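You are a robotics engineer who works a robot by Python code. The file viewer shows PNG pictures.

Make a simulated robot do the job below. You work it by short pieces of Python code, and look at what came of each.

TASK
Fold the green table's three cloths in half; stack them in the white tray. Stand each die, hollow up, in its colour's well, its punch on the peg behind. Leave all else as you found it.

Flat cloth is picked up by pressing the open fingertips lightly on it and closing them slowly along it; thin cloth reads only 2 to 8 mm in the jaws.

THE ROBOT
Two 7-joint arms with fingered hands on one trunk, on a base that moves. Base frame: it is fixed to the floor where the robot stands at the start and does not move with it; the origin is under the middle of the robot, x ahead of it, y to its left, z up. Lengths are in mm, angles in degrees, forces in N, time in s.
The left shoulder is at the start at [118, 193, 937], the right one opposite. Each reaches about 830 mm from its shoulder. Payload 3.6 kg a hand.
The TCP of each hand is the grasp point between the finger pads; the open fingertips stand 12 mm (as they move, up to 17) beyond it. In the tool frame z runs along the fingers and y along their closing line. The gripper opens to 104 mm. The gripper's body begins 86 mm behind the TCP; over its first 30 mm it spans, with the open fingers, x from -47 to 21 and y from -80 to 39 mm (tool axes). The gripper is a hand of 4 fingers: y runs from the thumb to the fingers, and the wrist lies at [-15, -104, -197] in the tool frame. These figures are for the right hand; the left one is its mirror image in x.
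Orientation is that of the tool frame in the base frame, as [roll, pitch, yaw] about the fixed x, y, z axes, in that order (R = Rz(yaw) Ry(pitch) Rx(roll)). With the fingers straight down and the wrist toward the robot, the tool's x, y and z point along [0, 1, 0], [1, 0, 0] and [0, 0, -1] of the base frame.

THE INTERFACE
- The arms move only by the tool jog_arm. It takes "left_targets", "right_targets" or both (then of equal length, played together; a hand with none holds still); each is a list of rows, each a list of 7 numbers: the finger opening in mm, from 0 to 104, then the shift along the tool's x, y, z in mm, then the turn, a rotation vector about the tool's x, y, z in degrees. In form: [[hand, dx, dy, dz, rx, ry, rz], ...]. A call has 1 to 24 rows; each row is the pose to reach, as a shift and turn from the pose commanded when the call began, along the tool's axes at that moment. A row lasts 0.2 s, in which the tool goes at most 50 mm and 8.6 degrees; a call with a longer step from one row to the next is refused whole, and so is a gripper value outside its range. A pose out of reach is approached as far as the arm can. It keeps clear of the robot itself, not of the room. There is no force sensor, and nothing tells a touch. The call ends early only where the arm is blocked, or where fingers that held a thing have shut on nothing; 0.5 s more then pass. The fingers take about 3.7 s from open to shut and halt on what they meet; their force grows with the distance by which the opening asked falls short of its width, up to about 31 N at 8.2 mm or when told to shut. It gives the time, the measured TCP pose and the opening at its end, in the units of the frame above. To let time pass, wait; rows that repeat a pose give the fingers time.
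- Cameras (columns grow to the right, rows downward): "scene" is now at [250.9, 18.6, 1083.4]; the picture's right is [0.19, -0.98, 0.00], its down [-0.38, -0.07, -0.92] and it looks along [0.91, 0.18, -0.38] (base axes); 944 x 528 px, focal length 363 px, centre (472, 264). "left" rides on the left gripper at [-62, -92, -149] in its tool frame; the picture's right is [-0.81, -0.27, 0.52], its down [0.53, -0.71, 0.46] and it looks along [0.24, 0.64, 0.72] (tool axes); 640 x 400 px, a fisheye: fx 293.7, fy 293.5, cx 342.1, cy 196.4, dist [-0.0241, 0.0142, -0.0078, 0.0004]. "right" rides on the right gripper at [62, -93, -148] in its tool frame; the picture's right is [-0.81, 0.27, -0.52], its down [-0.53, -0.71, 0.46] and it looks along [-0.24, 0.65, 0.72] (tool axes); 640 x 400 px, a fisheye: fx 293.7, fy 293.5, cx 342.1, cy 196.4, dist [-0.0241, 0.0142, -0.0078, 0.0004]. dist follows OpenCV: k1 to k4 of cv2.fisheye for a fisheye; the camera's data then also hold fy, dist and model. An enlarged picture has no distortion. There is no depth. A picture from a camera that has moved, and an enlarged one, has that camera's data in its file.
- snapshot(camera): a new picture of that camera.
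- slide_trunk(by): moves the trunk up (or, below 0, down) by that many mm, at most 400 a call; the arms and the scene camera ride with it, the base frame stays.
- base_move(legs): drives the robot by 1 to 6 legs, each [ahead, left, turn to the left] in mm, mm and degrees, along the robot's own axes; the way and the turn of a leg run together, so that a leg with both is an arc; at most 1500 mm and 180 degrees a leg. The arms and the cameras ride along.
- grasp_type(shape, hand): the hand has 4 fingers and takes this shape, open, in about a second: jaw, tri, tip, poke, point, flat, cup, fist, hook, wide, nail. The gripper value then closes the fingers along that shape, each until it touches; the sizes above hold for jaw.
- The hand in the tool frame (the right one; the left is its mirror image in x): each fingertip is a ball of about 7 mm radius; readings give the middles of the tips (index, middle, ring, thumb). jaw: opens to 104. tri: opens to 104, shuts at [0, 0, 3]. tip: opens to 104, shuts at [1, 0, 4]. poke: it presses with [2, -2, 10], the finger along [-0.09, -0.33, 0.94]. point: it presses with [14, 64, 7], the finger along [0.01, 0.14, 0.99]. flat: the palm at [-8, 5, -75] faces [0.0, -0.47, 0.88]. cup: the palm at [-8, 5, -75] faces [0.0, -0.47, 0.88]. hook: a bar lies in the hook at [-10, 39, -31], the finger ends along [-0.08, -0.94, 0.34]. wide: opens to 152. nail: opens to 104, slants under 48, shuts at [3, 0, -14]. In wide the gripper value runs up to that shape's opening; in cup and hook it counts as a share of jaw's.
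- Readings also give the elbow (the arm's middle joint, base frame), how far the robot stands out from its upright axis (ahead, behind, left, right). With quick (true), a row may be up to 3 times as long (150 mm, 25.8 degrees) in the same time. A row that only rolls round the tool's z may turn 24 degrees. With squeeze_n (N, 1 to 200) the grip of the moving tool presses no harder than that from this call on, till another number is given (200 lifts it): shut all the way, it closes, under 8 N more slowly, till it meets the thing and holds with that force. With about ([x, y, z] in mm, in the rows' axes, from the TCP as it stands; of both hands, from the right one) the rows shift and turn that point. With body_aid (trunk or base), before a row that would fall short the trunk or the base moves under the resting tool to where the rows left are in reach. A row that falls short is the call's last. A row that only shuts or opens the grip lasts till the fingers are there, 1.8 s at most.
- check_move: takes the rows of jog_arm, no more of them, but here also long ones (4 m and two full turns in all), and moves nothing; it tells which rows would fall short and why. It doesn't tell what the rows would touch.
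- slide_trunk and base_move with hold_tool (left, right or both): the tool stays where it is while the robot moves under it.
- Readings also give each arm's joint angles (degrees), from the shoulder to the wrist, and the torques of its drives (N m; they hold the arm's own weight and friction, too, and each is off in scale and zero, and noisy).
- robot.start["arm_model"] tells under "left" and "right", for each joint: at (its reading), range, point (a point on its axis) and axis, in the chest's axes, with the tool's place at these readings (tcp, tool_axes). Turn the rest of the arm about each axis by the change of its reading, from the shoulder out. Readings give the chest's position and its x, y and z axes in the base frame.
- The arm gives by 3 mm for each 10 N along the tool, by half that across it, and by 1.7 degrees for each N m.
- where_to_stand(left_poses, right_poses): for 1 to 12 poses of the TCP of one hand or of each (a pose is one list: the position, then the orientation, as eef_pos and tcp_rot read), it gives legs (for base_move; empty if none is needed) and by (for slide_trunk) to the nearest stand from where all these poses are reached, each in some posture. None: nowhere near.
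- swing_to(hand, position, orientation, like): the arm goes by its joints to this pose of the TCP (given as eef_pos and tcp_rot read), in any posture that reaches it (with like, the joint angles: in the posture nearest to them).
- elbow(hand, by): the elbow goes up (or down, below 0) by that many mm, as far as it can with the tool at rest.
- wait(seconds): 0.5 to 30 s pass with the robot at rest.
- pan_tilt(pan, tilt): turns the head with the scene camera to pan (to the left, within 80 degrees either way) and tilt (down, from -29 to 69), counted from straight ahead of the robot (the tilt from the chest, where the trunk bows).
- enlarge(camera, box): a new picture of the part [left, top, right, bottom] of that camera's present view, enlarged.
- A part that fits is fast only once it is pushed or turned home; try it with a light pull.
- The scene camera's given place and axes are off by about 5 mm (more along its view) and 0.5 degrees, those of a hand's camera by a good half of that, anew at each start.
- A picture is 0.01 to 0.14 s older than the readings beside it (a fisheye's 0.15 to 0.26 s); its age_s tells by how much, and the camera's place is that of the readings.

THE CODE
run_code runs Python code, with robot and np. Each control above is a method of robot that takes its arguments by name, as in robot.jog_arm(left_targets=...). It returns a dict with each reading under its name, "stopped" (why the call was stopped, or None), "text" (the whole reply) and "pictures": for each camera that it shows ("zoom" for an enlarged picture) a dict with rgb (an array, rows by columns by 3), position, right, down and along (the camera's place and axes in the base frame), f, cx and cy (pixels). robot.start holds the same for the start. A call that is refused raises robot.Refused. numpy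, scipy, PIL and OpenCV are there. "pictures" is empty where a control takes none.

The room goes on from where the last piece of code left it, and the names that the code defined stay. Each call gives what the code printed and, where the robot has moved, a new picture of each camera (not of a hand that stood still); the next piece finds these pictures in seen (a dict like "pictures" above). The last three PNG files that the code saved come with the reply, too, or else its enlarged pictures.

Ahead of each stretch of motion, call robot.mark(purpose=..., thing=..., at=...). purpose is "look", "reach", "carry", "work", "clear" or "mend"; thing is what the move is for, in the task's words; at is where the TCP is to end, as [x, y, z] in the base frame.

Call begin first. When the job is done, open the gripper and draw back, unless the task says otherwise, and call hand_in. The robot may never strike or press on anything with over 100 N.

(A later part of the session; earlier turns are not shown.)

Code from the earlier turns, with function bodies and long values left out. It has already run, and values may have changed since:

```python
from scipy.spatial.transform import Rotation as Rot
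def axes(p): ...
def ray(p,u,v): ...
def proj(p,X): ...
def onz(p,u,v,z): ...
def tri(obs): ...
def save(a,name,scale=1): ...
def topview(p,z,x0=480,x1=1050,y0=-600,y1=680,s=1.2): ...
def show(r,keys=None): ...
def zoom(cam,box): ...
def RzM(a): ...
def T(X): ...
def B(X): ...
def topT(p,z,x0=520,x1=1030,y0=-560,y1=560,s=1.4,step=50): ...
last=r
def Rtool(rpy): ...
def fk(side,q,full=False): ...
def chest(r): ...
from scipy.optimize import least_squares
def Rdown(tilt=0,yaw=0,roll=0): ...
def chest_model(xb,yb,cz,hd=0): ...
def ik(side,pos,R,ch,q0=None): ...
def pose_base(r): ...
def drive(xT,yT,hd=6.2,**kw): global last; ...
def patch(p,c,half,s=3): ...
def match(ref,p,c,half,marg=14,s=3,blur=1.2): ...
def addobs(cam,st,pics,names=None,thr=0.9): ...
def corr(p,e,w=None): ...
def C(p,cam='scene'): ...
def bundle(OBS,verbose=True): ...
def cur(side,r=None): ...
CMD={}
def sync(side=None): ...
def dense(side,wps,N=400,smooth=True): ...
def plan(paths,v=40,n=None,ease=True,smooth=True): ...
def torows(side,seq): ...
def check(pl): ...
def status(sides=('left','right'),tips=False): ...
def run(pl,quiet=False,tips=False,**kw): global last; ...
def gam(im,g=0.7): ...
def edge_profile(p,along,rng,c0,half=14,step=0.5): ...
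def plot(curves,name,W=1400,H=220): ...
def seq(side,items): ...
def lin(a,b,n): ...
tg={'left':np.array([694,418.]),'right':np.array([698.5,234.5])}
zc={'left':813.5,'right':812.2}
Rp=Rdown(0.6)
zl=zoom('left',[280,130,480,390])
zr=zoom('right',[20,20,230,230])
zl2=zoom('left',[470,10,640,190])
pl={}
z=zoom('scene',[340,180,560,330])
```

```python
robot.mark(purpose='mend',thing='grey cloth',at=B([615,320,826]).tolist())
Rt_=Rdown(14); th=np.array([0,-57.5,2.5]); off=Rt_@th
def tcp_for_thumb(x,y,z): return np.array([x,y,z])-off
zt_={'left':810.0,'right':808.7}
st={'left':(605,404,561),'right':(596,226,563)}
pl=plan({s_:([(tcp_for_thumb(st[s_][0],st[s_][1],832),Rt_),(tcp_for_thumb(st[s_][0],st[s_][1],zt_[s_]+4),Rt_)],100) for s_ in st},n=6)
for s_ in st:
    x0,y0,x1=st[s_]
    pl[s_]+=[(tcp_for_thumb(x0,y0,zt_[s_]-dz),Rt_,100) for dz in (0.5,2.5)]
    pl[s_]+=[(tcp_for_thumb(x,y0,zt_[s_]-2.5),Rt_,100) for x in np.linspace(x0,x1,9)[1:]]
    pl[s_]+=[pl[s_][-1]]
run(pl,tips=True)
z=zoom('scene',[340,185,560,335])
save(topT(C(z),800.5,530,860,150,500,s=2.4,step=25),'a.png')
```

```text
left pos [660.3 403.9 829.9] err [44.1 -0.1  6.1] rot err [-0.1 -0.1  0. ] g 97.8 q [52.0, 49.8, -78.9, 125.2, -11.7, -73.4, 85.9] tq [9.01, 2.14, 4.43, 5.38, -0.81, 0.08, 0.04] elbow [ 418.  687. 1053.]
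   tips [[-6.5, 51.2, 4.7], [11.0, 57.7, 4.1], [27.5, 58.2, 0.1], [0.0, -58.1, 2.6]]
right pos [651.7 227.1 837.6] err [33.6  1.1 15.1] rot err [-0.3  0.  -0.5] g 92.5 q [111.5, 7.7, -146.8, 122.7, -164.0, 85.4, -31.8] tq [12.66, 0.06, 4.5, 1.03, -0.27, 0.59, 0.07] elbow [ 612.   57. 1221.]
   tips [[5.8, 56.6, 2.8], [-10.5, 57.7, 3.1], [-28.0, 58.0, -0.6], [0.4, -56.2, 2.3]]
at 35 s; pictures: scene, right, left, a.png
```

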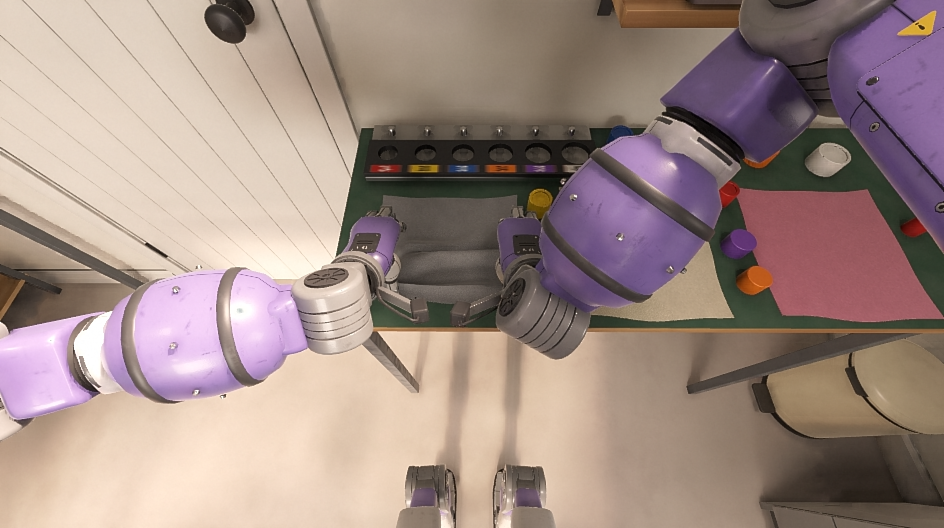

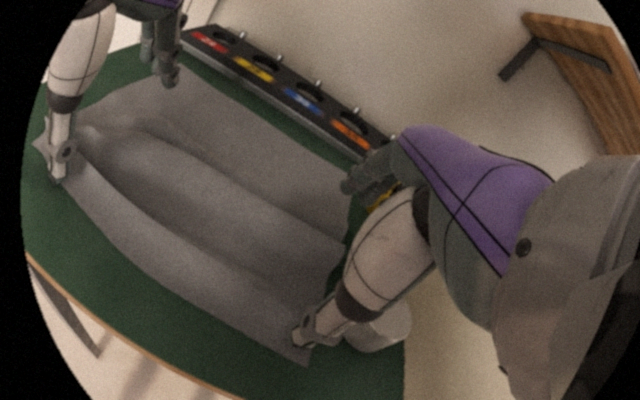

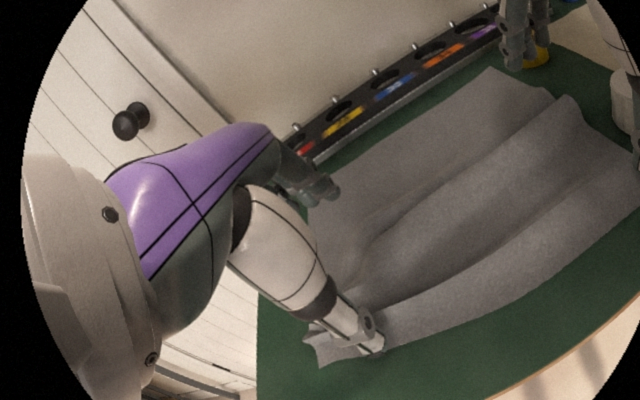

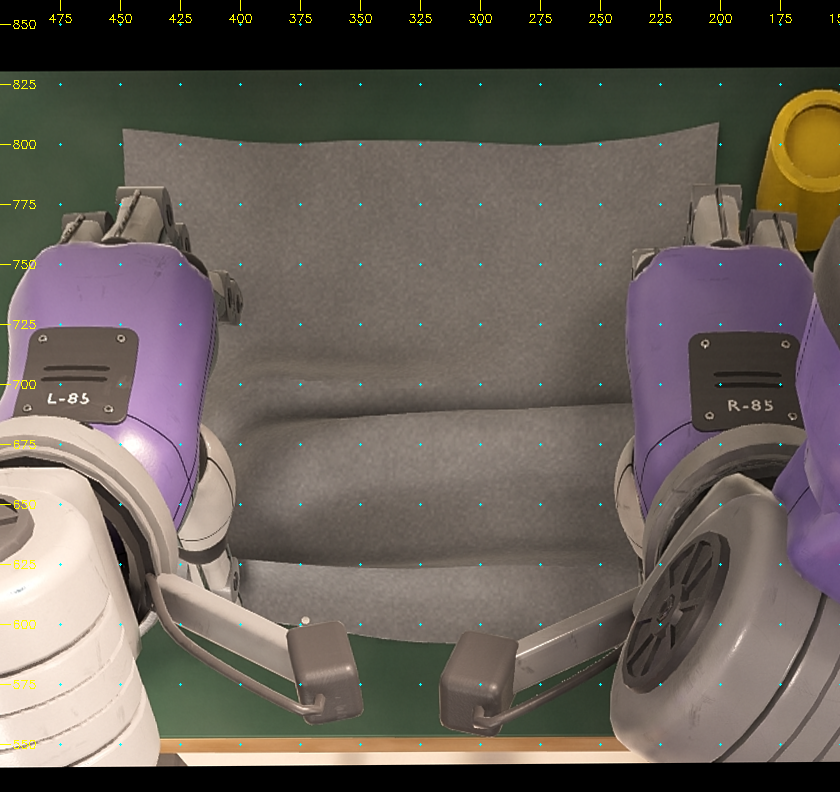

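```python
print(last['text'][:600])
def ik_sw(side,pos,R,ch,sw,q0=None):
    """swivel sw: 0 elbow straight down, 90 straight out"""
    cp,cR=ch; pl=cR.T@(np.array(pos,float)-cp); Rl=cR.T@R; sg=1 if side=='left' else -1
    if q0 is None: q0=np.array([70,40,-70,110,40,-70,60.]) if side=='left' else np.array([80,35,-90,110,-150,70,-90.])
    def f(q):
        p,Rt,P,A=fk(side,q,True)
        return np.r_[p-pl,Rot.from_matrix(Rt@Rl.T).as_rotvec()*300,3*(swivel(side,P@cR.T)-sw)]
    s=least_squares(f,q0,max_nfev=50); p,Rt,P,A=fk(side,s.x,True)
    return s.x,np.linalg.norm(s.fun),P[3]@cR.T+cp
def swivel(side,P):
    sg=1 if side=='left' else -1
    a=P[5]-P[1];a/=np.linalg.norm(a); e=P[3]-P[1]; d=np.array([0,0,-1.]); d=d-a*(a@d); d/=np.linalg.norm(d); o=np.cross(a,d)*sg
    return np.degrees(np.arctan2(e@o,e@d))
cp,cR=chest(last)
for s_ in('left','right'): print(s_,swivel(s_,fk(s_,last[s_+'_joint angles'],True)[2]@cR.T))
print(swivel('right',fk('right',[79.3, 30.8, -98.9, 108.0, -163.2, 75.5, -86.1],True)[2]@cR.T))
for xb,cz in[(250,1248),(190,1248),(250,1150),(190,1150),(190,1050),(130,1150)]:
    for pos,tl in[([615,226,823],14),([698,234,810],1)]:
        print(xb,cz,pos,[ (ik_sw('right',pos,Rdown(tl),chest_model(xb,276,cz),sw)[0]).round().astype(int).tolist() for sw in (75,95)])
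```

```text
clock: 35.1
left_eef_pos: [612.8, 472.8, 829.9]
left_tcp_rot: [165.9, 0.1, 96.2]
left_gripper_width: 97.8
left_shape: jaw
left_fingertips: [[-6.5, 51.2, 4.7], [11.0, 57.7, 4.1], [27.5, 58.2, 0.1], [0.0, -58.1, 2.6]]
left_joint angles: [52.0, 49.8, -78.9, 125.2, -11.7, -73.4, 85.9]
left_joint torques: [9.01, 2.14, 4.43, 5.38, -0.81, 0.08, 0.04]
left_elbow: [341.0, 728.0, 1053.0]
right_eef_pos: [623.4, 296.2, 837.6]
right_tcp_rot: [166.0, 0.3, 95.7]
right_gripper_width: 92.5
right_shape: jaw
right_fingertips: [[5.8, 56.6, 2.8], [-10.5, 57.7, 3.1], [-28.0, 58.0, -0.6], [0.4, -56.2, 2.3]]
right_jo
left 73.11331555586379
right 129.77003115782662
82.8178747435582
250 1248 [615, 226, 823] [[70, 34, -107, 125, -191, 93, -76], [88, 26, -126, 125, -182, 95, -58]]
250 1248 [698, 234, 810] [[72, 32, -90, 108, -166, 77, -93], [90, 28, -112, 108, -160, 72, -76]]
190 1248 [615, 226, 823] [[69, 34, -97, 117, -187, 83, -83], [88, 29, -118, 117, -179, 84, -66]]
190 1248 [698, 234, 810] [[74, 28, -86, 96, -162, 70, -100], [90, 26, -108, 96, -155, 64, -84]]
250 1150 [615, 226, 823] [[86, 33, -104, 143, -180, 109, -79], [106, 26, -122, 143, -169, 107, -58]]
250 1150 [698, 234, 810] [[87, 34, -86, 125, -156, 92, -93], [108, 32, -108, 125, -149, 83, -76]]
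190 1150 [615, 226, 823] [[85, 36, -94, 135, -176, 98, -86], [106, 32, -115, 135, -167, 96, -67]]
190 1150 [698, 234, 810] [[89, 32, -83, 113, -153, 84, -100], [108, 31, -105, 113, -145, 75, -85]]
190 1050 [615, 226, 823] [[102, 33, -84, 147, -158, 114, -86], [124, 32, -103, 147, -148, 105, -68]]
190 1050 [698, 234, 810] [[106, 33, -76, 123, -140, 97, -99], [126, 34, -98, 123, -131, 84, -86]]
130 1150 [615, 226, 823] [[85, 36, -87, 125, -172, 89, -93], [106, 33, -109, 125, -164, 85, -75]]
130 1150 [698, 234, 810] [[91, 28, -80, 99, -149, 77, -107], [108, 28, -102, 99, -141, 68, -94]]
at 35 s; pictures: none, as the robot has not moved
```

```python
print({k:v for k,v in last.items() if k not in robot.start and k!='text'}); print(last['text'][-300:])
KEYS=set(robot.start.keys())|{'text'}
def run(pl,quiet=False,tips=False,**kw):
    global last
    n=len(next(iter(pl.values()))); k=int(np.ceil(n/24)); m=int(np.ceil(n/k))
    for a in range(0,n,m):
        r=robot.jog_arm(**{s_+'_targets':torows(s_,q[a:a+m]) for s_,q in pl.items()},**kw); last=r
        for s_,q in pl.items(): CMD[s_]=list(q[a:a+m][-1])
        ex={k_:v for k_,v in r.items() if k_ not in KEYS}
        if ex: print('EXTRA',ex)
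        bad=any(np.linalg.norm(cur(s_)[0]-CMD[s_][0])>12 for s_ in pl) or any('short' in k_ for k_ in ex)
        if r['stopped'] or bad:
            print('STOPPED',r['stopped'],bad); status(pl.keys(),True)
            for s_ in pl: sync(s_)
            return False
    if not quiet: status(pl.keys(),tips)
    return True
sync()
pl=plan({'left':([(tcp_for_thumb(603,385,832),Rt_),(tcp_for_thumb(601,350,828),Rt_),(tcp_for_thumb(601,348,814),Rt_)],100),'right':([([680,215,865],Rdown(8)),([700,170,878],Rdown(1)),([700,160,880],Rdown(1))],100)},n=7)
check(pl)
```

```text
{'right hand out of reach, approached as far as the arm can': 'row 6 (row 6: joint 3, 5 at its end (1 is at the shoulder); short by 9.0 mm and 1.0 degrees)', "left joints allow a turn about the tool's z of": [80.0, -70.0], "right joints allow a turn about the tool's z of": [310.0, 0.0]}
[310.0, 0.0]
trunk travel left (down, up): [-468.0, 68.0]
robot x, y, heading: [218.6, 301.8, 6.6]
stands out: [480.0, 260.0, 480.0, 290.0]
chest position: [248.7, 302.7, 1248.4]
chest axes: [[0.9293, 0.1057, -0.3539], [-0.1131, 0.9936, -0.0001], [0.3516, 0.0402, 0.9353]]
head pan, tilt: [0.0, 62.1]
check: every row is in reach
left fingertips at the last pose, as now bent (base frame): [[667.0, 417.0, 838.0], [670.0, 434.0, 840.0], [668.0, 450.0, 844.0], [559.0, 411.0, 814.0]]
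right fingertips at the last pose, as now bent (base frame): [[735.0, 248.0, 878.0], [737.0, 231.0, 878.0], [739.0, 214.0, 881.0], [622.0, 229.0, 877.0]]
at 37 s; pictures: scene
```

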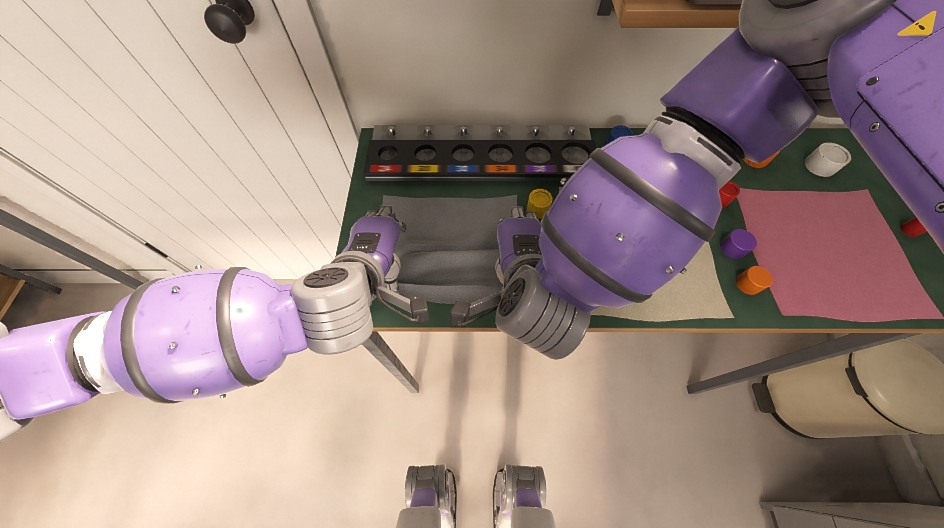

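```python
KEYS|={"left joints allow a turn about the tool's z of","right joints allow a turn about the tool's z of"}
robot.mark(purpose='mend',thing='grey cloth',at=B(tcp_for_thumb(562,348,808)).tolist())
pl['left']+=[(tcp_for_thumb(601,348,810-dz),Rt_,100) for dz in (0.5,3)]
pl['left']+=[(tcp_for_thumb(x,348,807),Rt_,100) for x in np.linspace(601,562,8)[1:]]
pl['left']+=[pl['left'][-1]]
pl['right']+=[pl['right'][-1]]*(len(pl['left'])-len(pl['right']))
run(pl,tips=True)
z=zoom('scene',[340,185,560,335])
save(topT(C(z),800.5,530,860,150,500,s=2.4,step=25),'a.png')
```

```text
left pos [619.  347.9 824.5] err [ 1.8 -0.1  1.2] rot err [-0.2 -0.   0. ] g 96.0 q [49.2, 40.4, -83.4, 126.9, -18.3, -84.6, 86.4] tq [5.84, 1.1, 1.85, 5.28, -0.25, 0.06, 0.03] elbow [ 421.  647. 1017.]
   tips [[-6.5, 51.2, 4.7], [11.0, 57.7, 4.1], [27.5, 58.2, 0.1], [0.2, -59.0, 1.3]]
right pos [699.7 160.6 879.5] err [-0.3  0.6 -0.5] rot err [0.2 0.  0.1] g 92.5 q [116.4, 36.6, -132.4, 122.1, -152.7, 63.0, -66.5] tq [12.91, -0.1, 5.97, 0.43, -0.47, 0.24, 0.11] elbow [ 565.  -86. 1248.]
   tips [[5.8, 56.6, 2.8], [-10.5, 57.7, 3.1], [-28.0, 58.0, -0.6], [0.4, -56.2, 2.3]]
at 41 s; pictures: scene, right, left, a.png
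```

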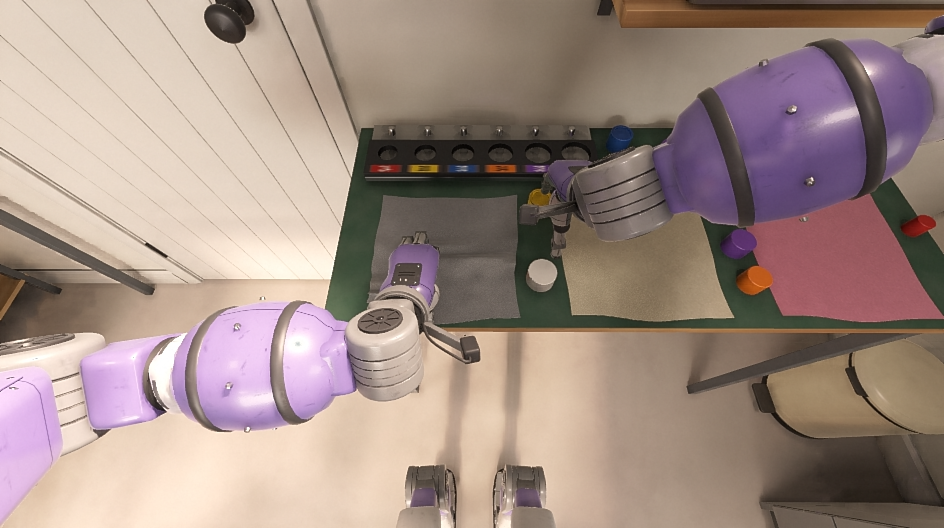

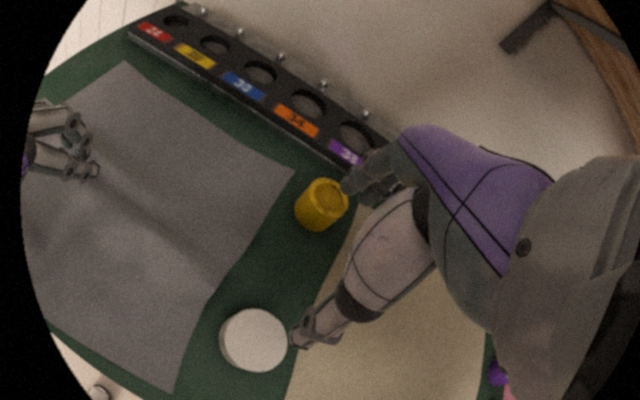

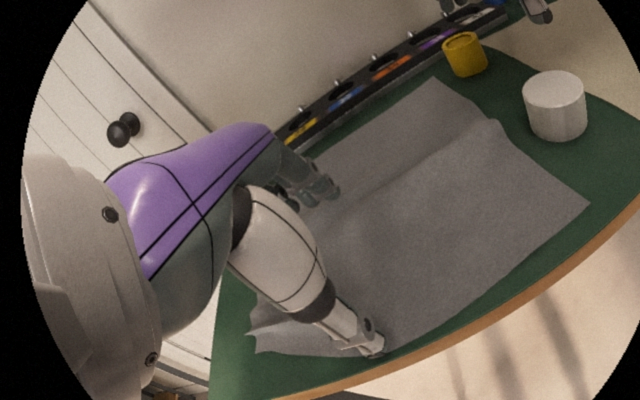

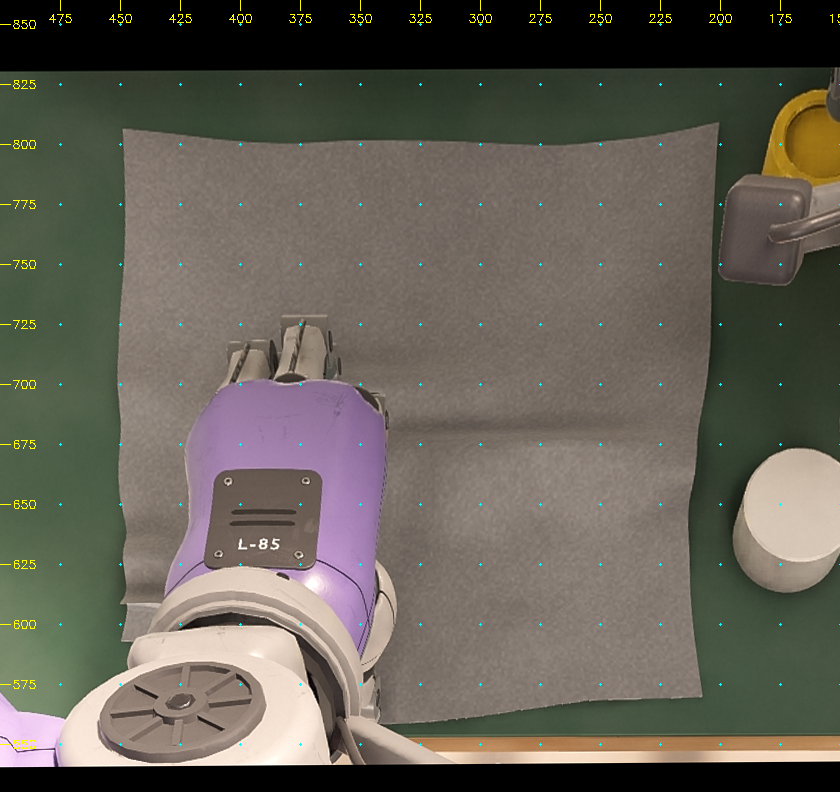

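```python
robot.mark(purpose='reach',thing='grey cloth',at=B([686,328,809]).tolist())
tg={'left':np.array([683.5,420.]),'right':np.array([689,236.])}; g0=34
Rp=Rdown(1.0)
pl=plan({'left':([(CMD['left'][0]+[0,0,22],Rt_),([670,400,855],Rdown(5)),(np.r_[tg['left'],835],Rp)],g0),'right':([([698,175,878],Rp),([692,222,862],Rp),(np.r_[tg['right'],835],Rp)],g0)},n=10)
for s_ in tg: pl[s_]+=[(np.r_[tg[s_],zc[s_]+dz],Rp,g0) for dz in (10,3,-1,-4)]
ok=run(pl,tips=True)
z=zoom('scene',[340,185,560,335]); a=topT(C(z),800.5,530,860,150,500,s=2.2,step=25)
if ok:
    robot.mark(purpose='work',thing='grey cloth',at=B([686,328,809]).tolist())
    pl={s_:[(np.r_[tg[s_],zc[s_]-4],Rdown(1+0.1*i),g) for i,g in enumerate(np.linspace(30,10,6))] for s_ in tg}
    run(pl,tips=True)
    z=zoom('scene',[340,185,560,335]); save(np.hstack([a,topT(C(z),800.5,530,860,150,500,s=2.2,step=25)]),'a.png')
```

```text
left pos [683.5 419.9 813.2] err [-0.  -0.1  3.7] rot err [-0.   0.  -0.2] g 35.7 q [57.4, 48.8, -73.7, 116.7, 11.8, -69.0, 74.6] tq [7.96, 2.68, 2.92, 3.36, 0.02, -0.09, -0.05] elbow [ 438.  684. 1065.]
   tips [[-6.4, 23.1, 4.0], [10.5, 23.8, 4.8], [26.5, 24.2, -0.8], [1.6, -24.3, 1.7]]
right pos [688.7 237.3 812.1] err [-0.3  1.3  3.9] rot err [-0.1  0.2  0.1] g 32.7 q [101.0, 22.3, -126.2, 109.8, -155.8, 69.2, -62.8] tq [10.9, 0.82, 3.66, 0.49, 0.12, 0.01, -0.03] elbow [ 591.  -14. 1175.]
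   tips [[5.8, 24.0, 5.0], [-11.0, 23.8, 4.0], [-27.9, 24.2, -0.2], [0.5, -25.2, 3.3]]
left pos [683.7 420.4 811.5] err [0.2 0.4 2. ] rot err [-0.  -0.1 -0.2] g 9.6 q [57.0, 48.9, -73.8, 116.7, 10.6, -68.6, 75.0] tq [8.29, 2.43, 3.57, 4.12, -0.02, 0.07, 0.0] elbow [ 436.  684. 1064.]
   tips [[-6.2, 9.0, 2.0], [10.7, 11.4, 1.8], [27.0, 11.1, 1.2], [0.1, -4.6, -0.1]]
right pos [688.7 236.1 809.7] err [-0.3  0.1  1.5] rot err [-0.2 -0.1  0.1] g 9.9 q [100.5, 22.3, -126.5, 109.8, -157.2, 69.8, -62.1] tq [11.92, -0.3, 5.44, 0.93, -0.1, -0.33, 0.04] elbow [ 590.  -14. 1172.]
   tips [[6.0, 8.9, 1.8], [-11.1, 7.5, 2.0], [-27.0, 7.7, 0.2], [0.5, 1.5, -1.8]]
at 46 s; pictures: scene, right, left, a.png
```

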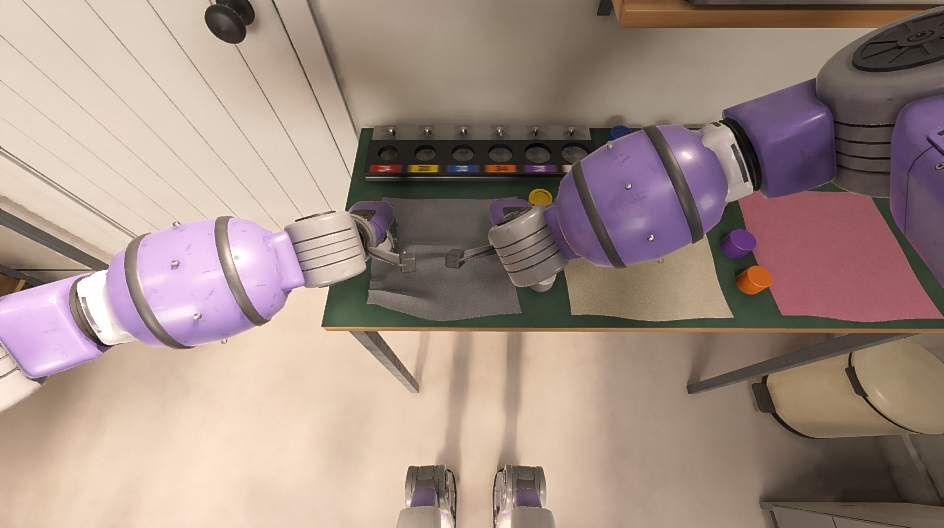

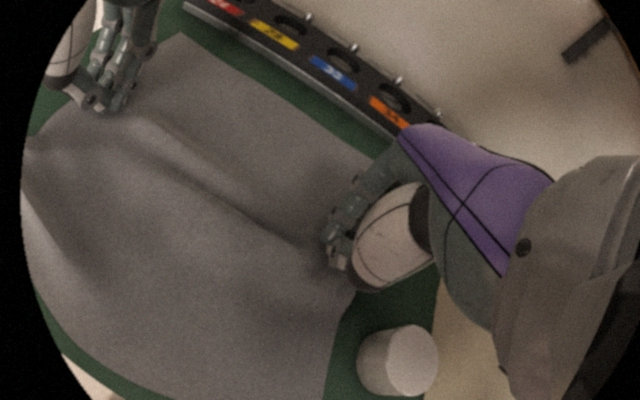

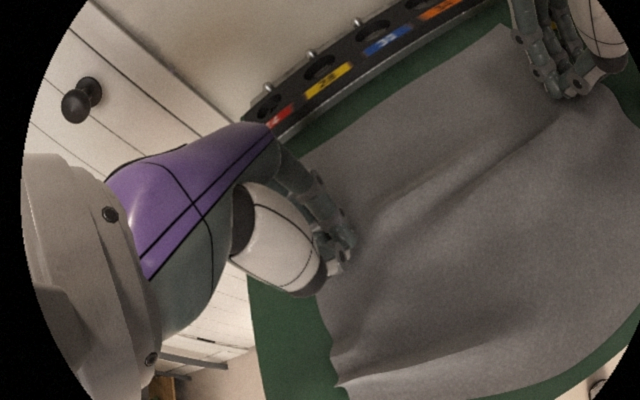

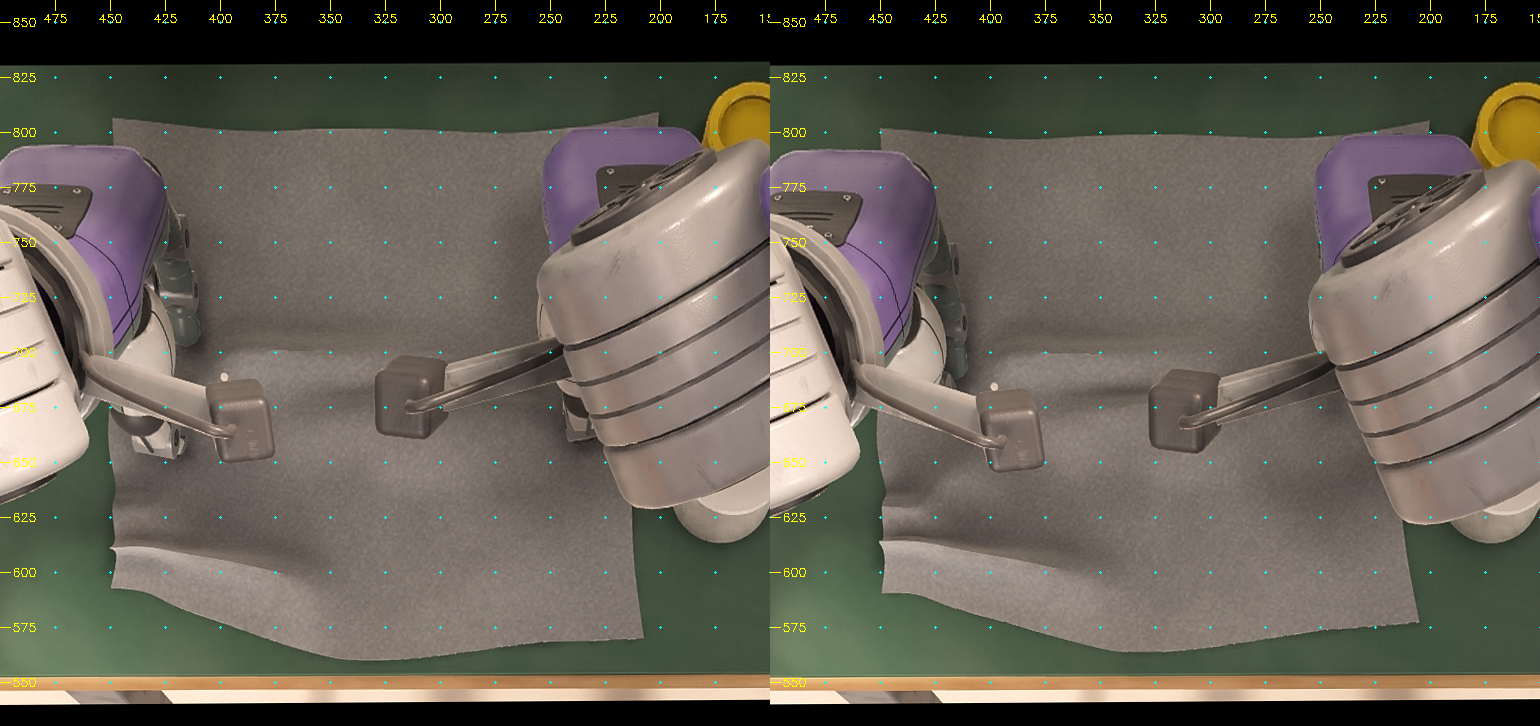

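```python
zl=zoom('left',[290,180,400,300]); zl2=zoom('left',[500,40,630,160]); zr=zoom('right',[50,50,170,160]); zr2=zoom('right',[280,190,390,310])
save(np.hstack([gam(zl['rgb']),gam(zl2['rgb'])]),'b.png'); save(np.hstack([gam(zr['rgb']),gam(zr2['rgb'])]),'c.png')
```

```text
at 47 s; pictures: b.png, c.png
```

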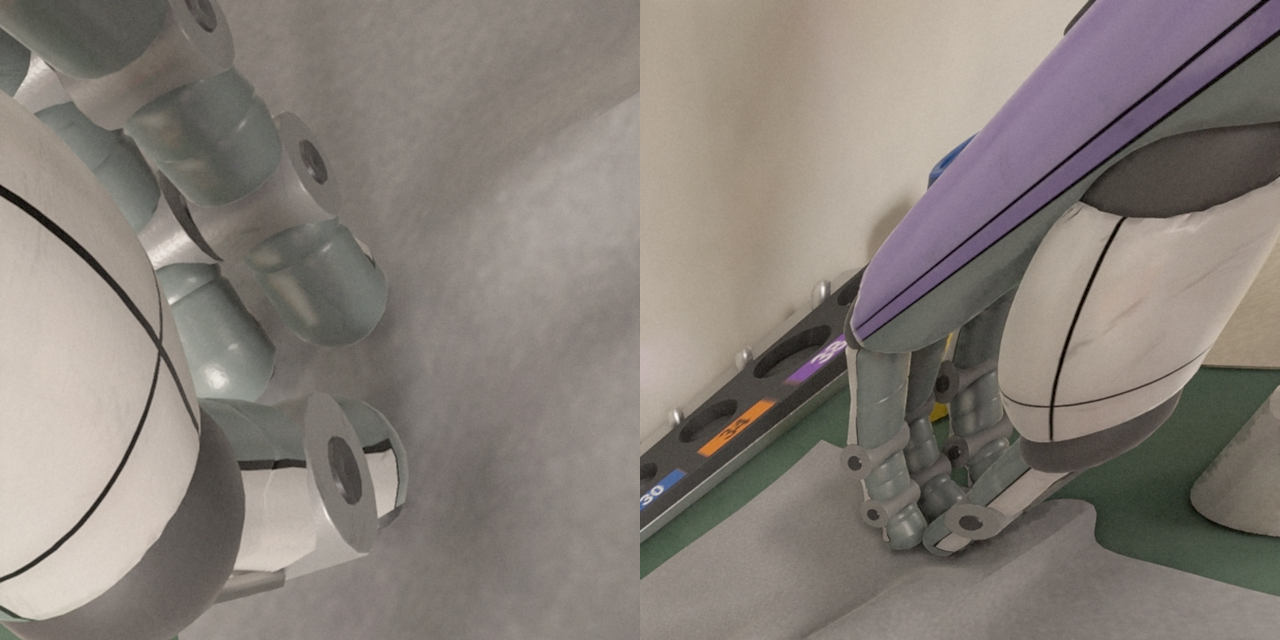

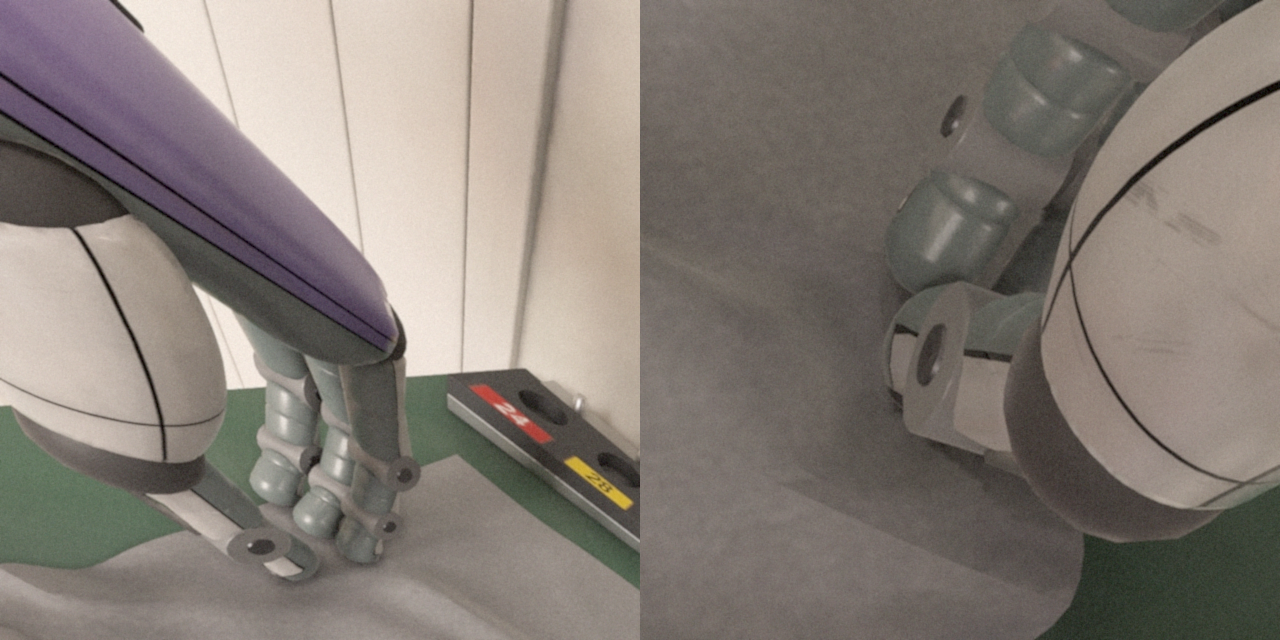

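```python
robot.mark(purpose='mend',thing='grey cloth',at=B([679,328,809]).tolist())
tg={'left':np.array([678,420.]),'right':np.array([681,236.])}; g0=62
Rp=Rdown(0.7)
pl={}
for s_ in tg:
    pl[s_]=[(CMD[s_][0]+[0,0,12],Rp,10),(np.r_[tg[s_],832],Rp,g0),(np.r_[tg[s_],832],Rp,g0)]+[(np.r_[tg[s_],zc[s_]+dz],Rp,g0) for dz in (10,3,-1,-3.5)]
ok=run(pl,tips=True)
z=zoom('scene',[340,185,560,335]); a=topT(C(z),800.5,530,860,150,500,s=2.2,step=25)
if ok:
    robot.mark(purpose='work',thing='grey cloth',at=B([679,328,809]).tolist())
    pl={s_:[(np.r_[tg[s_],zc[s_]-3.5],Rdown(0.7+0.05*i),g) for i,g in enumerate(np.linspace(58,34,7))] for s_ in tg}
    run(pl,tips=True)
    z=zoom('scene',[340,185,560,335]); save(np.hstack([a,topT(C(z),800.5,530,860,150,500,s=2.2,step=25)]),'a.png')
    zl2=zoom('left',[490,30,640,170]); zr=zoom('right',[30,50,180,190]); save(np.hstack([gam(zr['rgb']),gam(zl2['rgb'])]),'b.png')
```

```text
left pos [678.8 420.3 812.8] err [0.8 0.3 2.8] rot err [ 0.   0.1 -0.2] g 60.4 q [57.8, 49.3, -74.6, 117.4, 12.0, -69.2, 75.2] tq [8.71, 2.16, 3.52, 3.88, 0.0, 0.02, -0.02] elbow [ 439.  686. 1067.]
   tips [[-6.6, 37.7, 4.3], [10.8, 38.6, 4.3], [27.5, 38.1, 1.2], [1.1, -38.9, 2.9]]
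right pos [681.1 237.  811.6] err [0.1 1.  2.9] rot err [-0.1  0.3  0.1] g 61.9 q [100.7, 22.6, -126.2, 111.0, -156.0, 70.1, -62.5] tq [11.29, -0.27, 4.44, 0.94, 0.01, -0.22, 0.02] elbow [ 590.  -15. 1173.]
   tips [[6.6, 38.4, 4.4], [-10.6, 37.9, 4.5], [-26.8, 38.4, 0.0], [0.2, -38.4, 2.8]]
left pos [679.3 419.9 813.5] err [ 1.3 -0.1  3.5] rot err [-0.1  0.2 -0.2] g 34.6 q [57.7, 49.3, -74.5, 117.7, 11.7, -69.2, 75.4] tq [6.97, 2.37, 1.94, 3.35, 0.46, -0.15, -0.1] elbow [ 438.  686. 1067.]
   tips [[-6.4, 25.4, 3.7], [10.9, 25.1, 3.6], [28.0, 25.4, 0.2], [-0.6, -26.0, 3.4]]
right pos [682.7 236.8 811.7] err [1.7 0.8 3. ] rot err [-0.1 -0.   0.2] g 35.9 q [100.6, 22.6, -126.2, 111.1, -156.8, 70.5, -62.2] tq [9.61, 0.03, 3.43, 2.03, 0.73, -0.44, -0.07] elbow [ 590.  -16. 1172.]
   tips [[5.9, 24.7, 4.5], [-11.0, 25.7, 3.7], [-27.8, 24.6, -0.5], [0.2, -24.2, 2.2]]
at 54 s; pictures: scene, right, left, a.png, b.png
```

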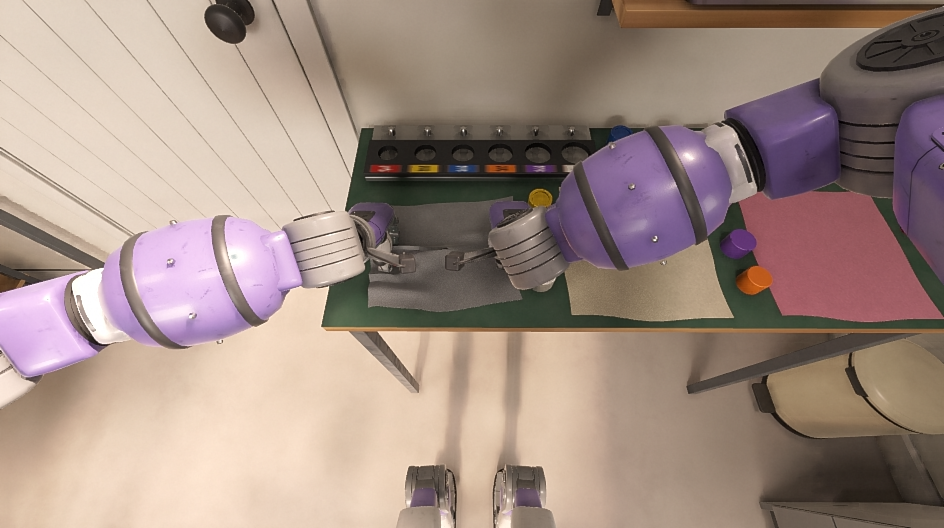

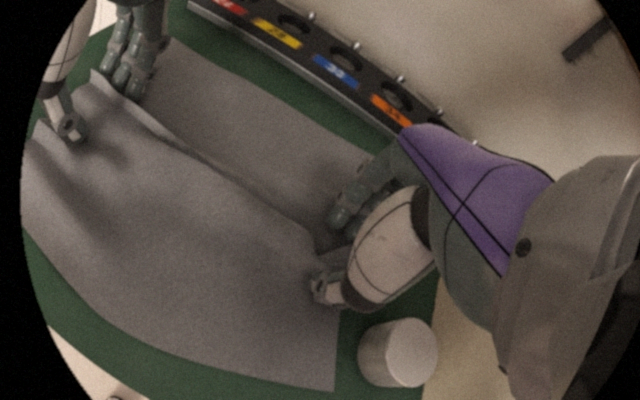

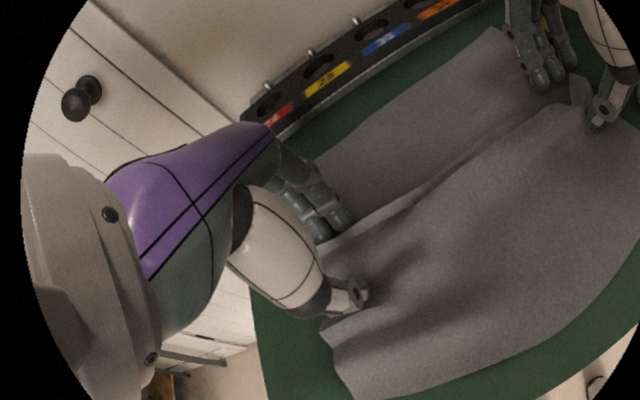

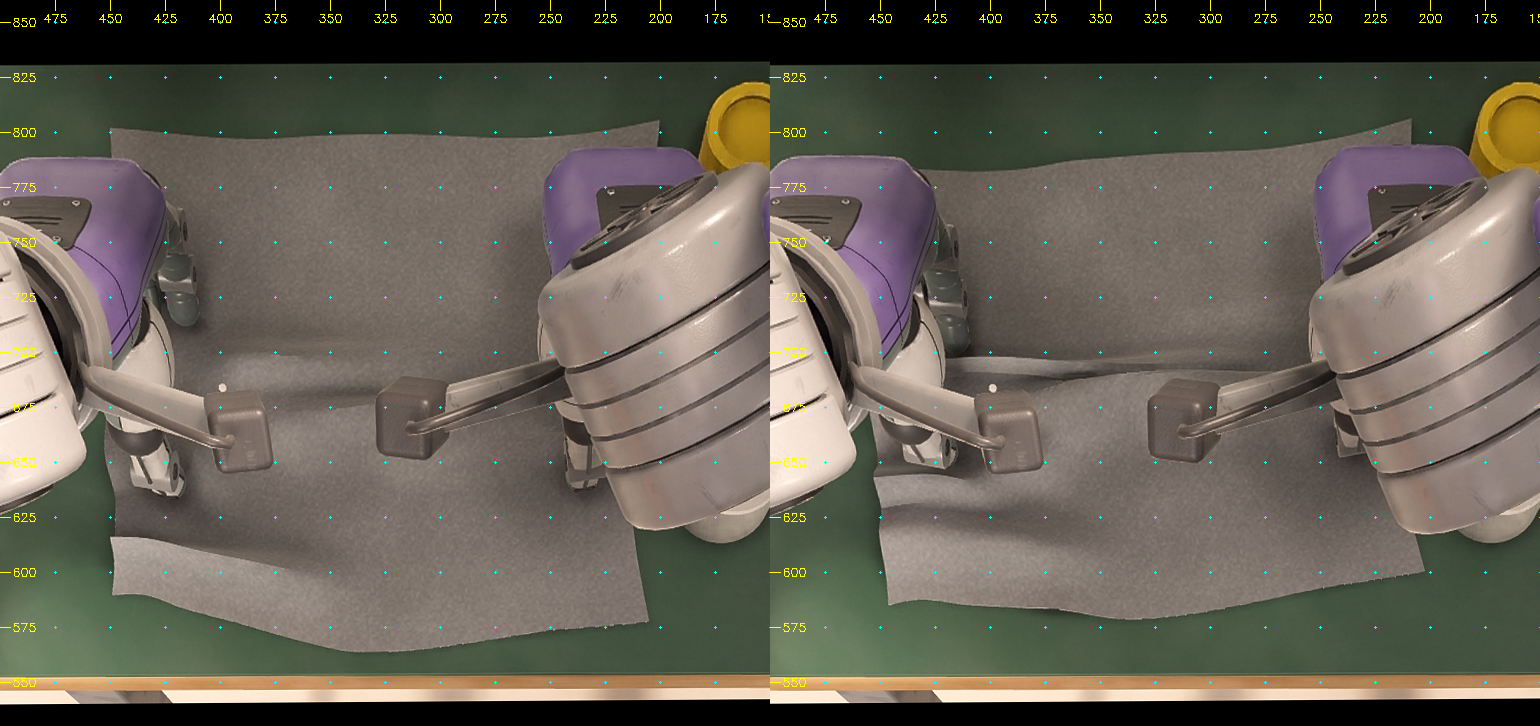

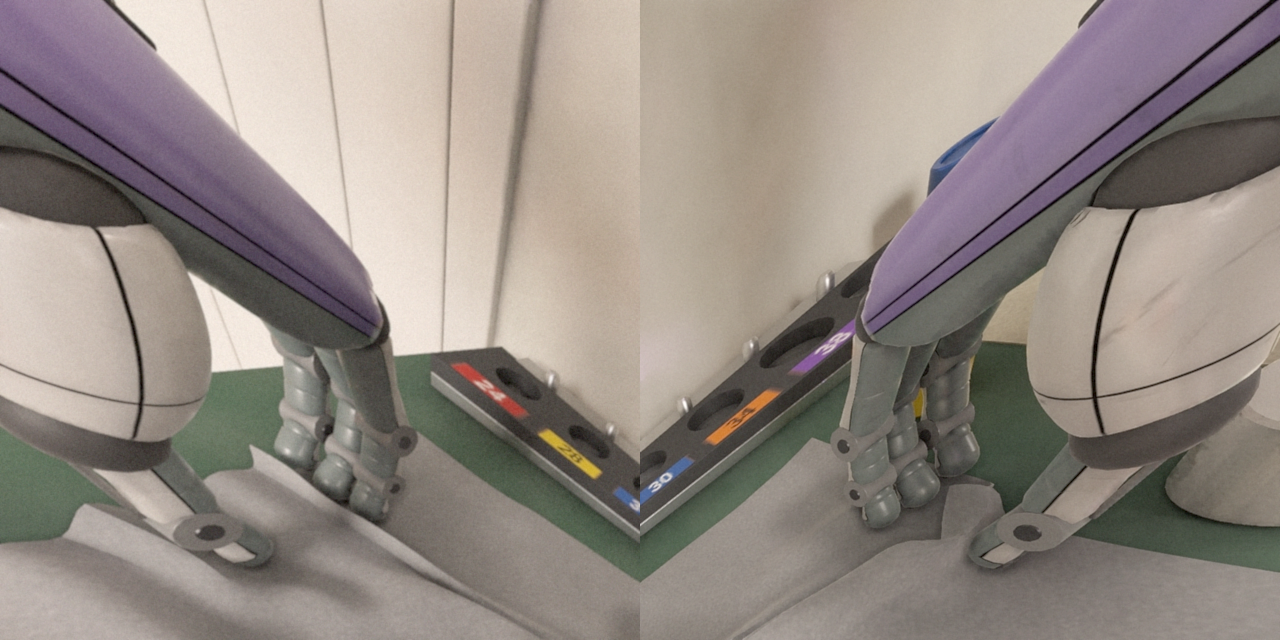

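```python
gs=list(np.linspace(30,0,8))
pl={'left':[(np.r_[tg['left'],zc['left']-3],Rdown(1.0),g) for g in gs],
    'right':[(np.r_[tg['right'],zc['right']-2.5],Rdown(-1.5),g) for g in gs]}
run(pl,tips=True)
z=zoom('scene',[340,185,560,335]); save(topT(C(z),800.5,530,860,150,500,s=2.2,step=25),'a.png')
zl2=zoom('left',[490,30,640,170]); zr=zoom('right',[30,50,180,190]); save(np.hstack([gam(zr['rgb']),gam(zl2['rgb'])]),'b.png')
```

```text
left pos [679.7 421.2 811.8] err [1.7 1.2 1.3] rot err [ 0.  -0.4  0.1] g 5.5 q [57.2, 49.3, -74.6, 117.6, 10.5, -69.1, 76.0] tq [7.57, 1.85, 2.7, 4.96, 0.56, 0.19, -0.02] elbow [ 437.  686. 1066.]
   tips [[-12.7, 7.6, 2.8], [10.8, 8.5, 1.9], [28.0, 7.0, 0.0], [-1.8, 5.0, -3.0]]
right pos [681.5 236.9 811.7] err [0.5 0.9 2. ] rot err [-0.1 -0.2  0.1] g 5.7 q [101.3, 22.8, -125.8, 110.6, -153.7, 68.7, -63.8] tq [10.9, -0.3, 4.64, 1.2, 0.0, -0.39, 0.11] elbow [ 591.  -16. 1176.]
   tips [[6.7, 10.6, 4.3], [-10.8, 7.7, 2.6], [-27.0, 5.5, 1.1], [0.9, -0.2, -1.2]]
at 58 s; pictures: scene, right, left, a.png, b.png
```

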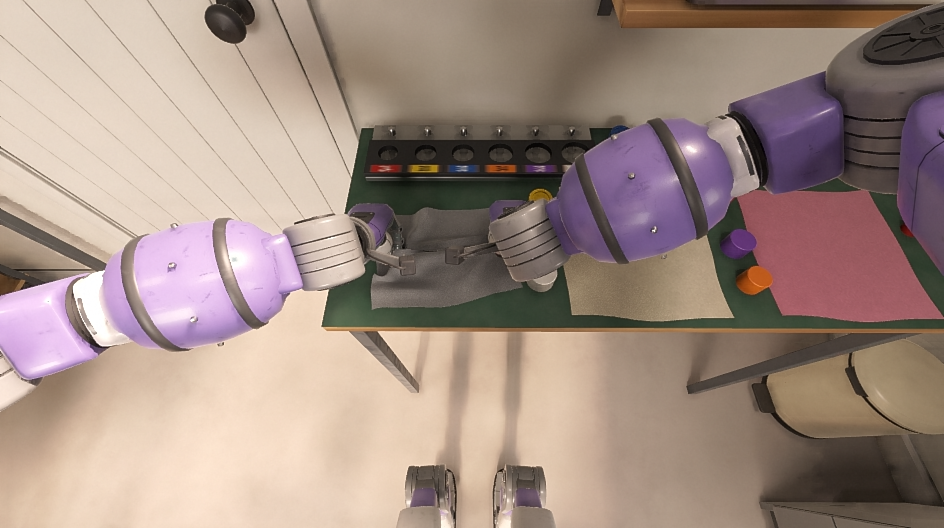

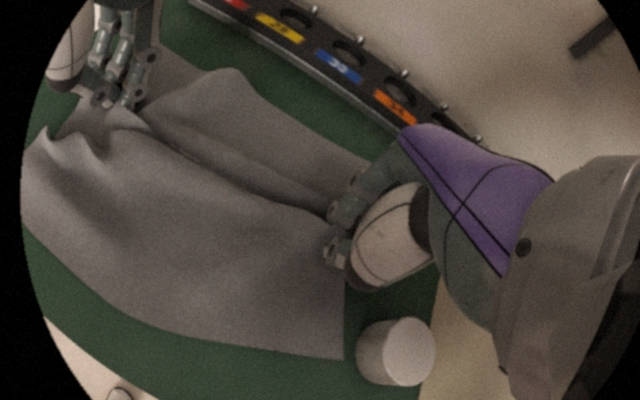

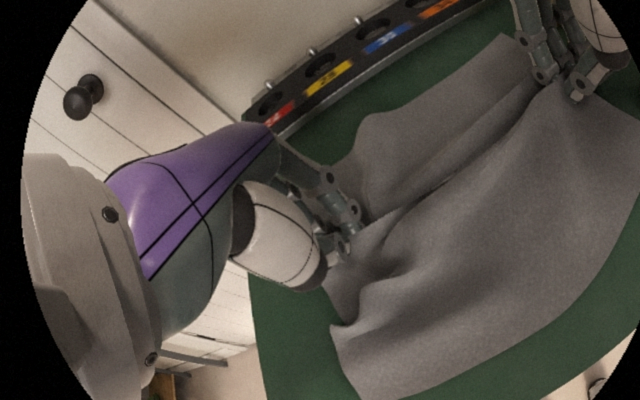

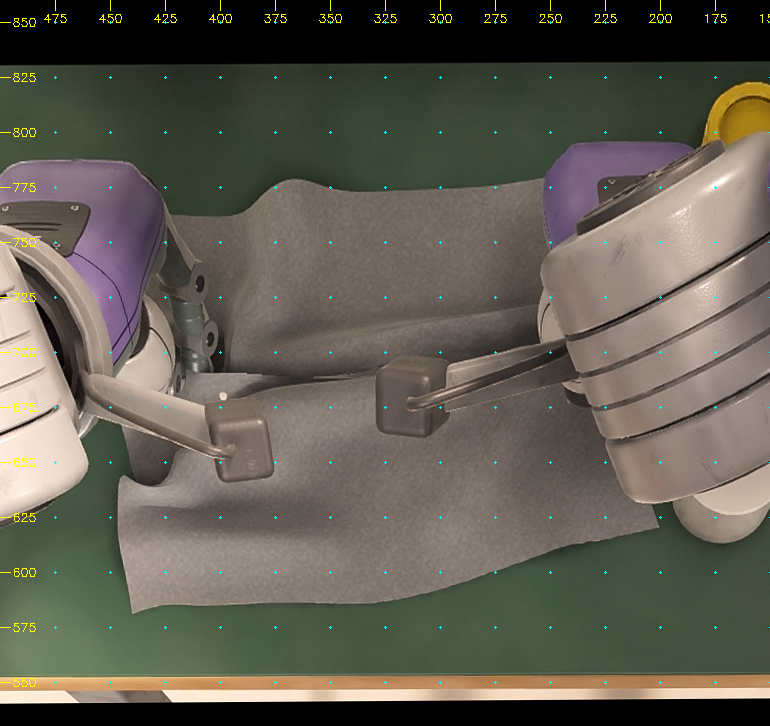

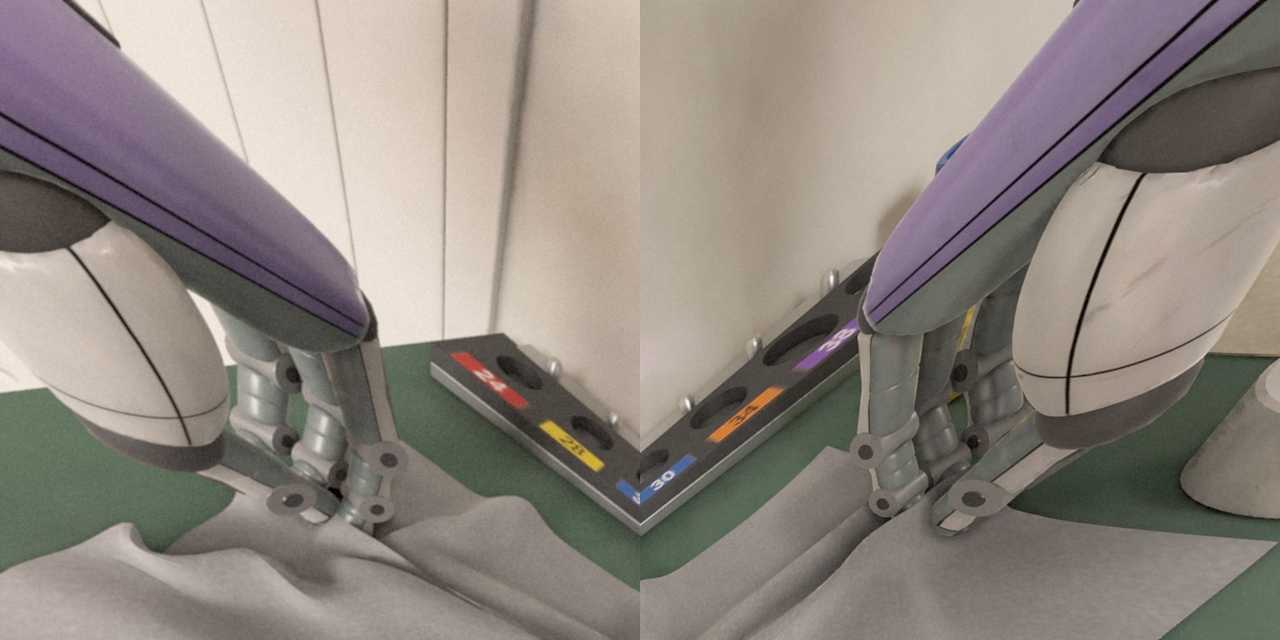

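```python
robot.mark(purpose='work',thing='grey cloth',at=B([690,328,980]).tolist())
pl=plan({'left':([([679,421,850],Rdown(0.5)),([690,422,985],Rdown(0))],0),'right':([([681,236,850],Rdown(-0.5)),([690,235,985],Rdown(0))],0)},n=10)
run(pl,tips=True)
z=zoom('scene',[340,150,560,320])
```

```text
left pos [689.6 422.2 985. ] err [-0.4  0.2  0. ] rot err [-0.  -0.1 -0.2] g 3.4 q [75.3, 52.8, -63.2, 132.7, 37.8, -89.3, 69.1] tq [11.41, 1.98, 6.0, 2.94, -0.75, 0.2, 0.05] elbow [ 474.  701. 1131.]
   tips [[-7.0, 8.7, 2.5], [10.6, 8.5, 2.5], [28.0, 3.9, 0.1], [1.3, 5.6, -3.4]]
right pos [689.4 235.7 984.6] err [-0.6  0.7 -0.4] rot err [0.1 0.1 0.1] g 1.6 q [123.9, 29.2, -116.4, 126.4, -130.5, 75.0, -71.9] tq [13.17, -0.33, 6.69, -0.81, -0.62, 0.22, 0.11] elbow [ 581.  -46. 1294.]
   tips [[6.7, 10.6, 4.3], [-12.2, 5.6, 2.6], [-27.5, 2.8, 1.1], [0.8, 1.8, -0.4]]
at 61 s; pictures: scene, right, left, 080_zoom.png
```

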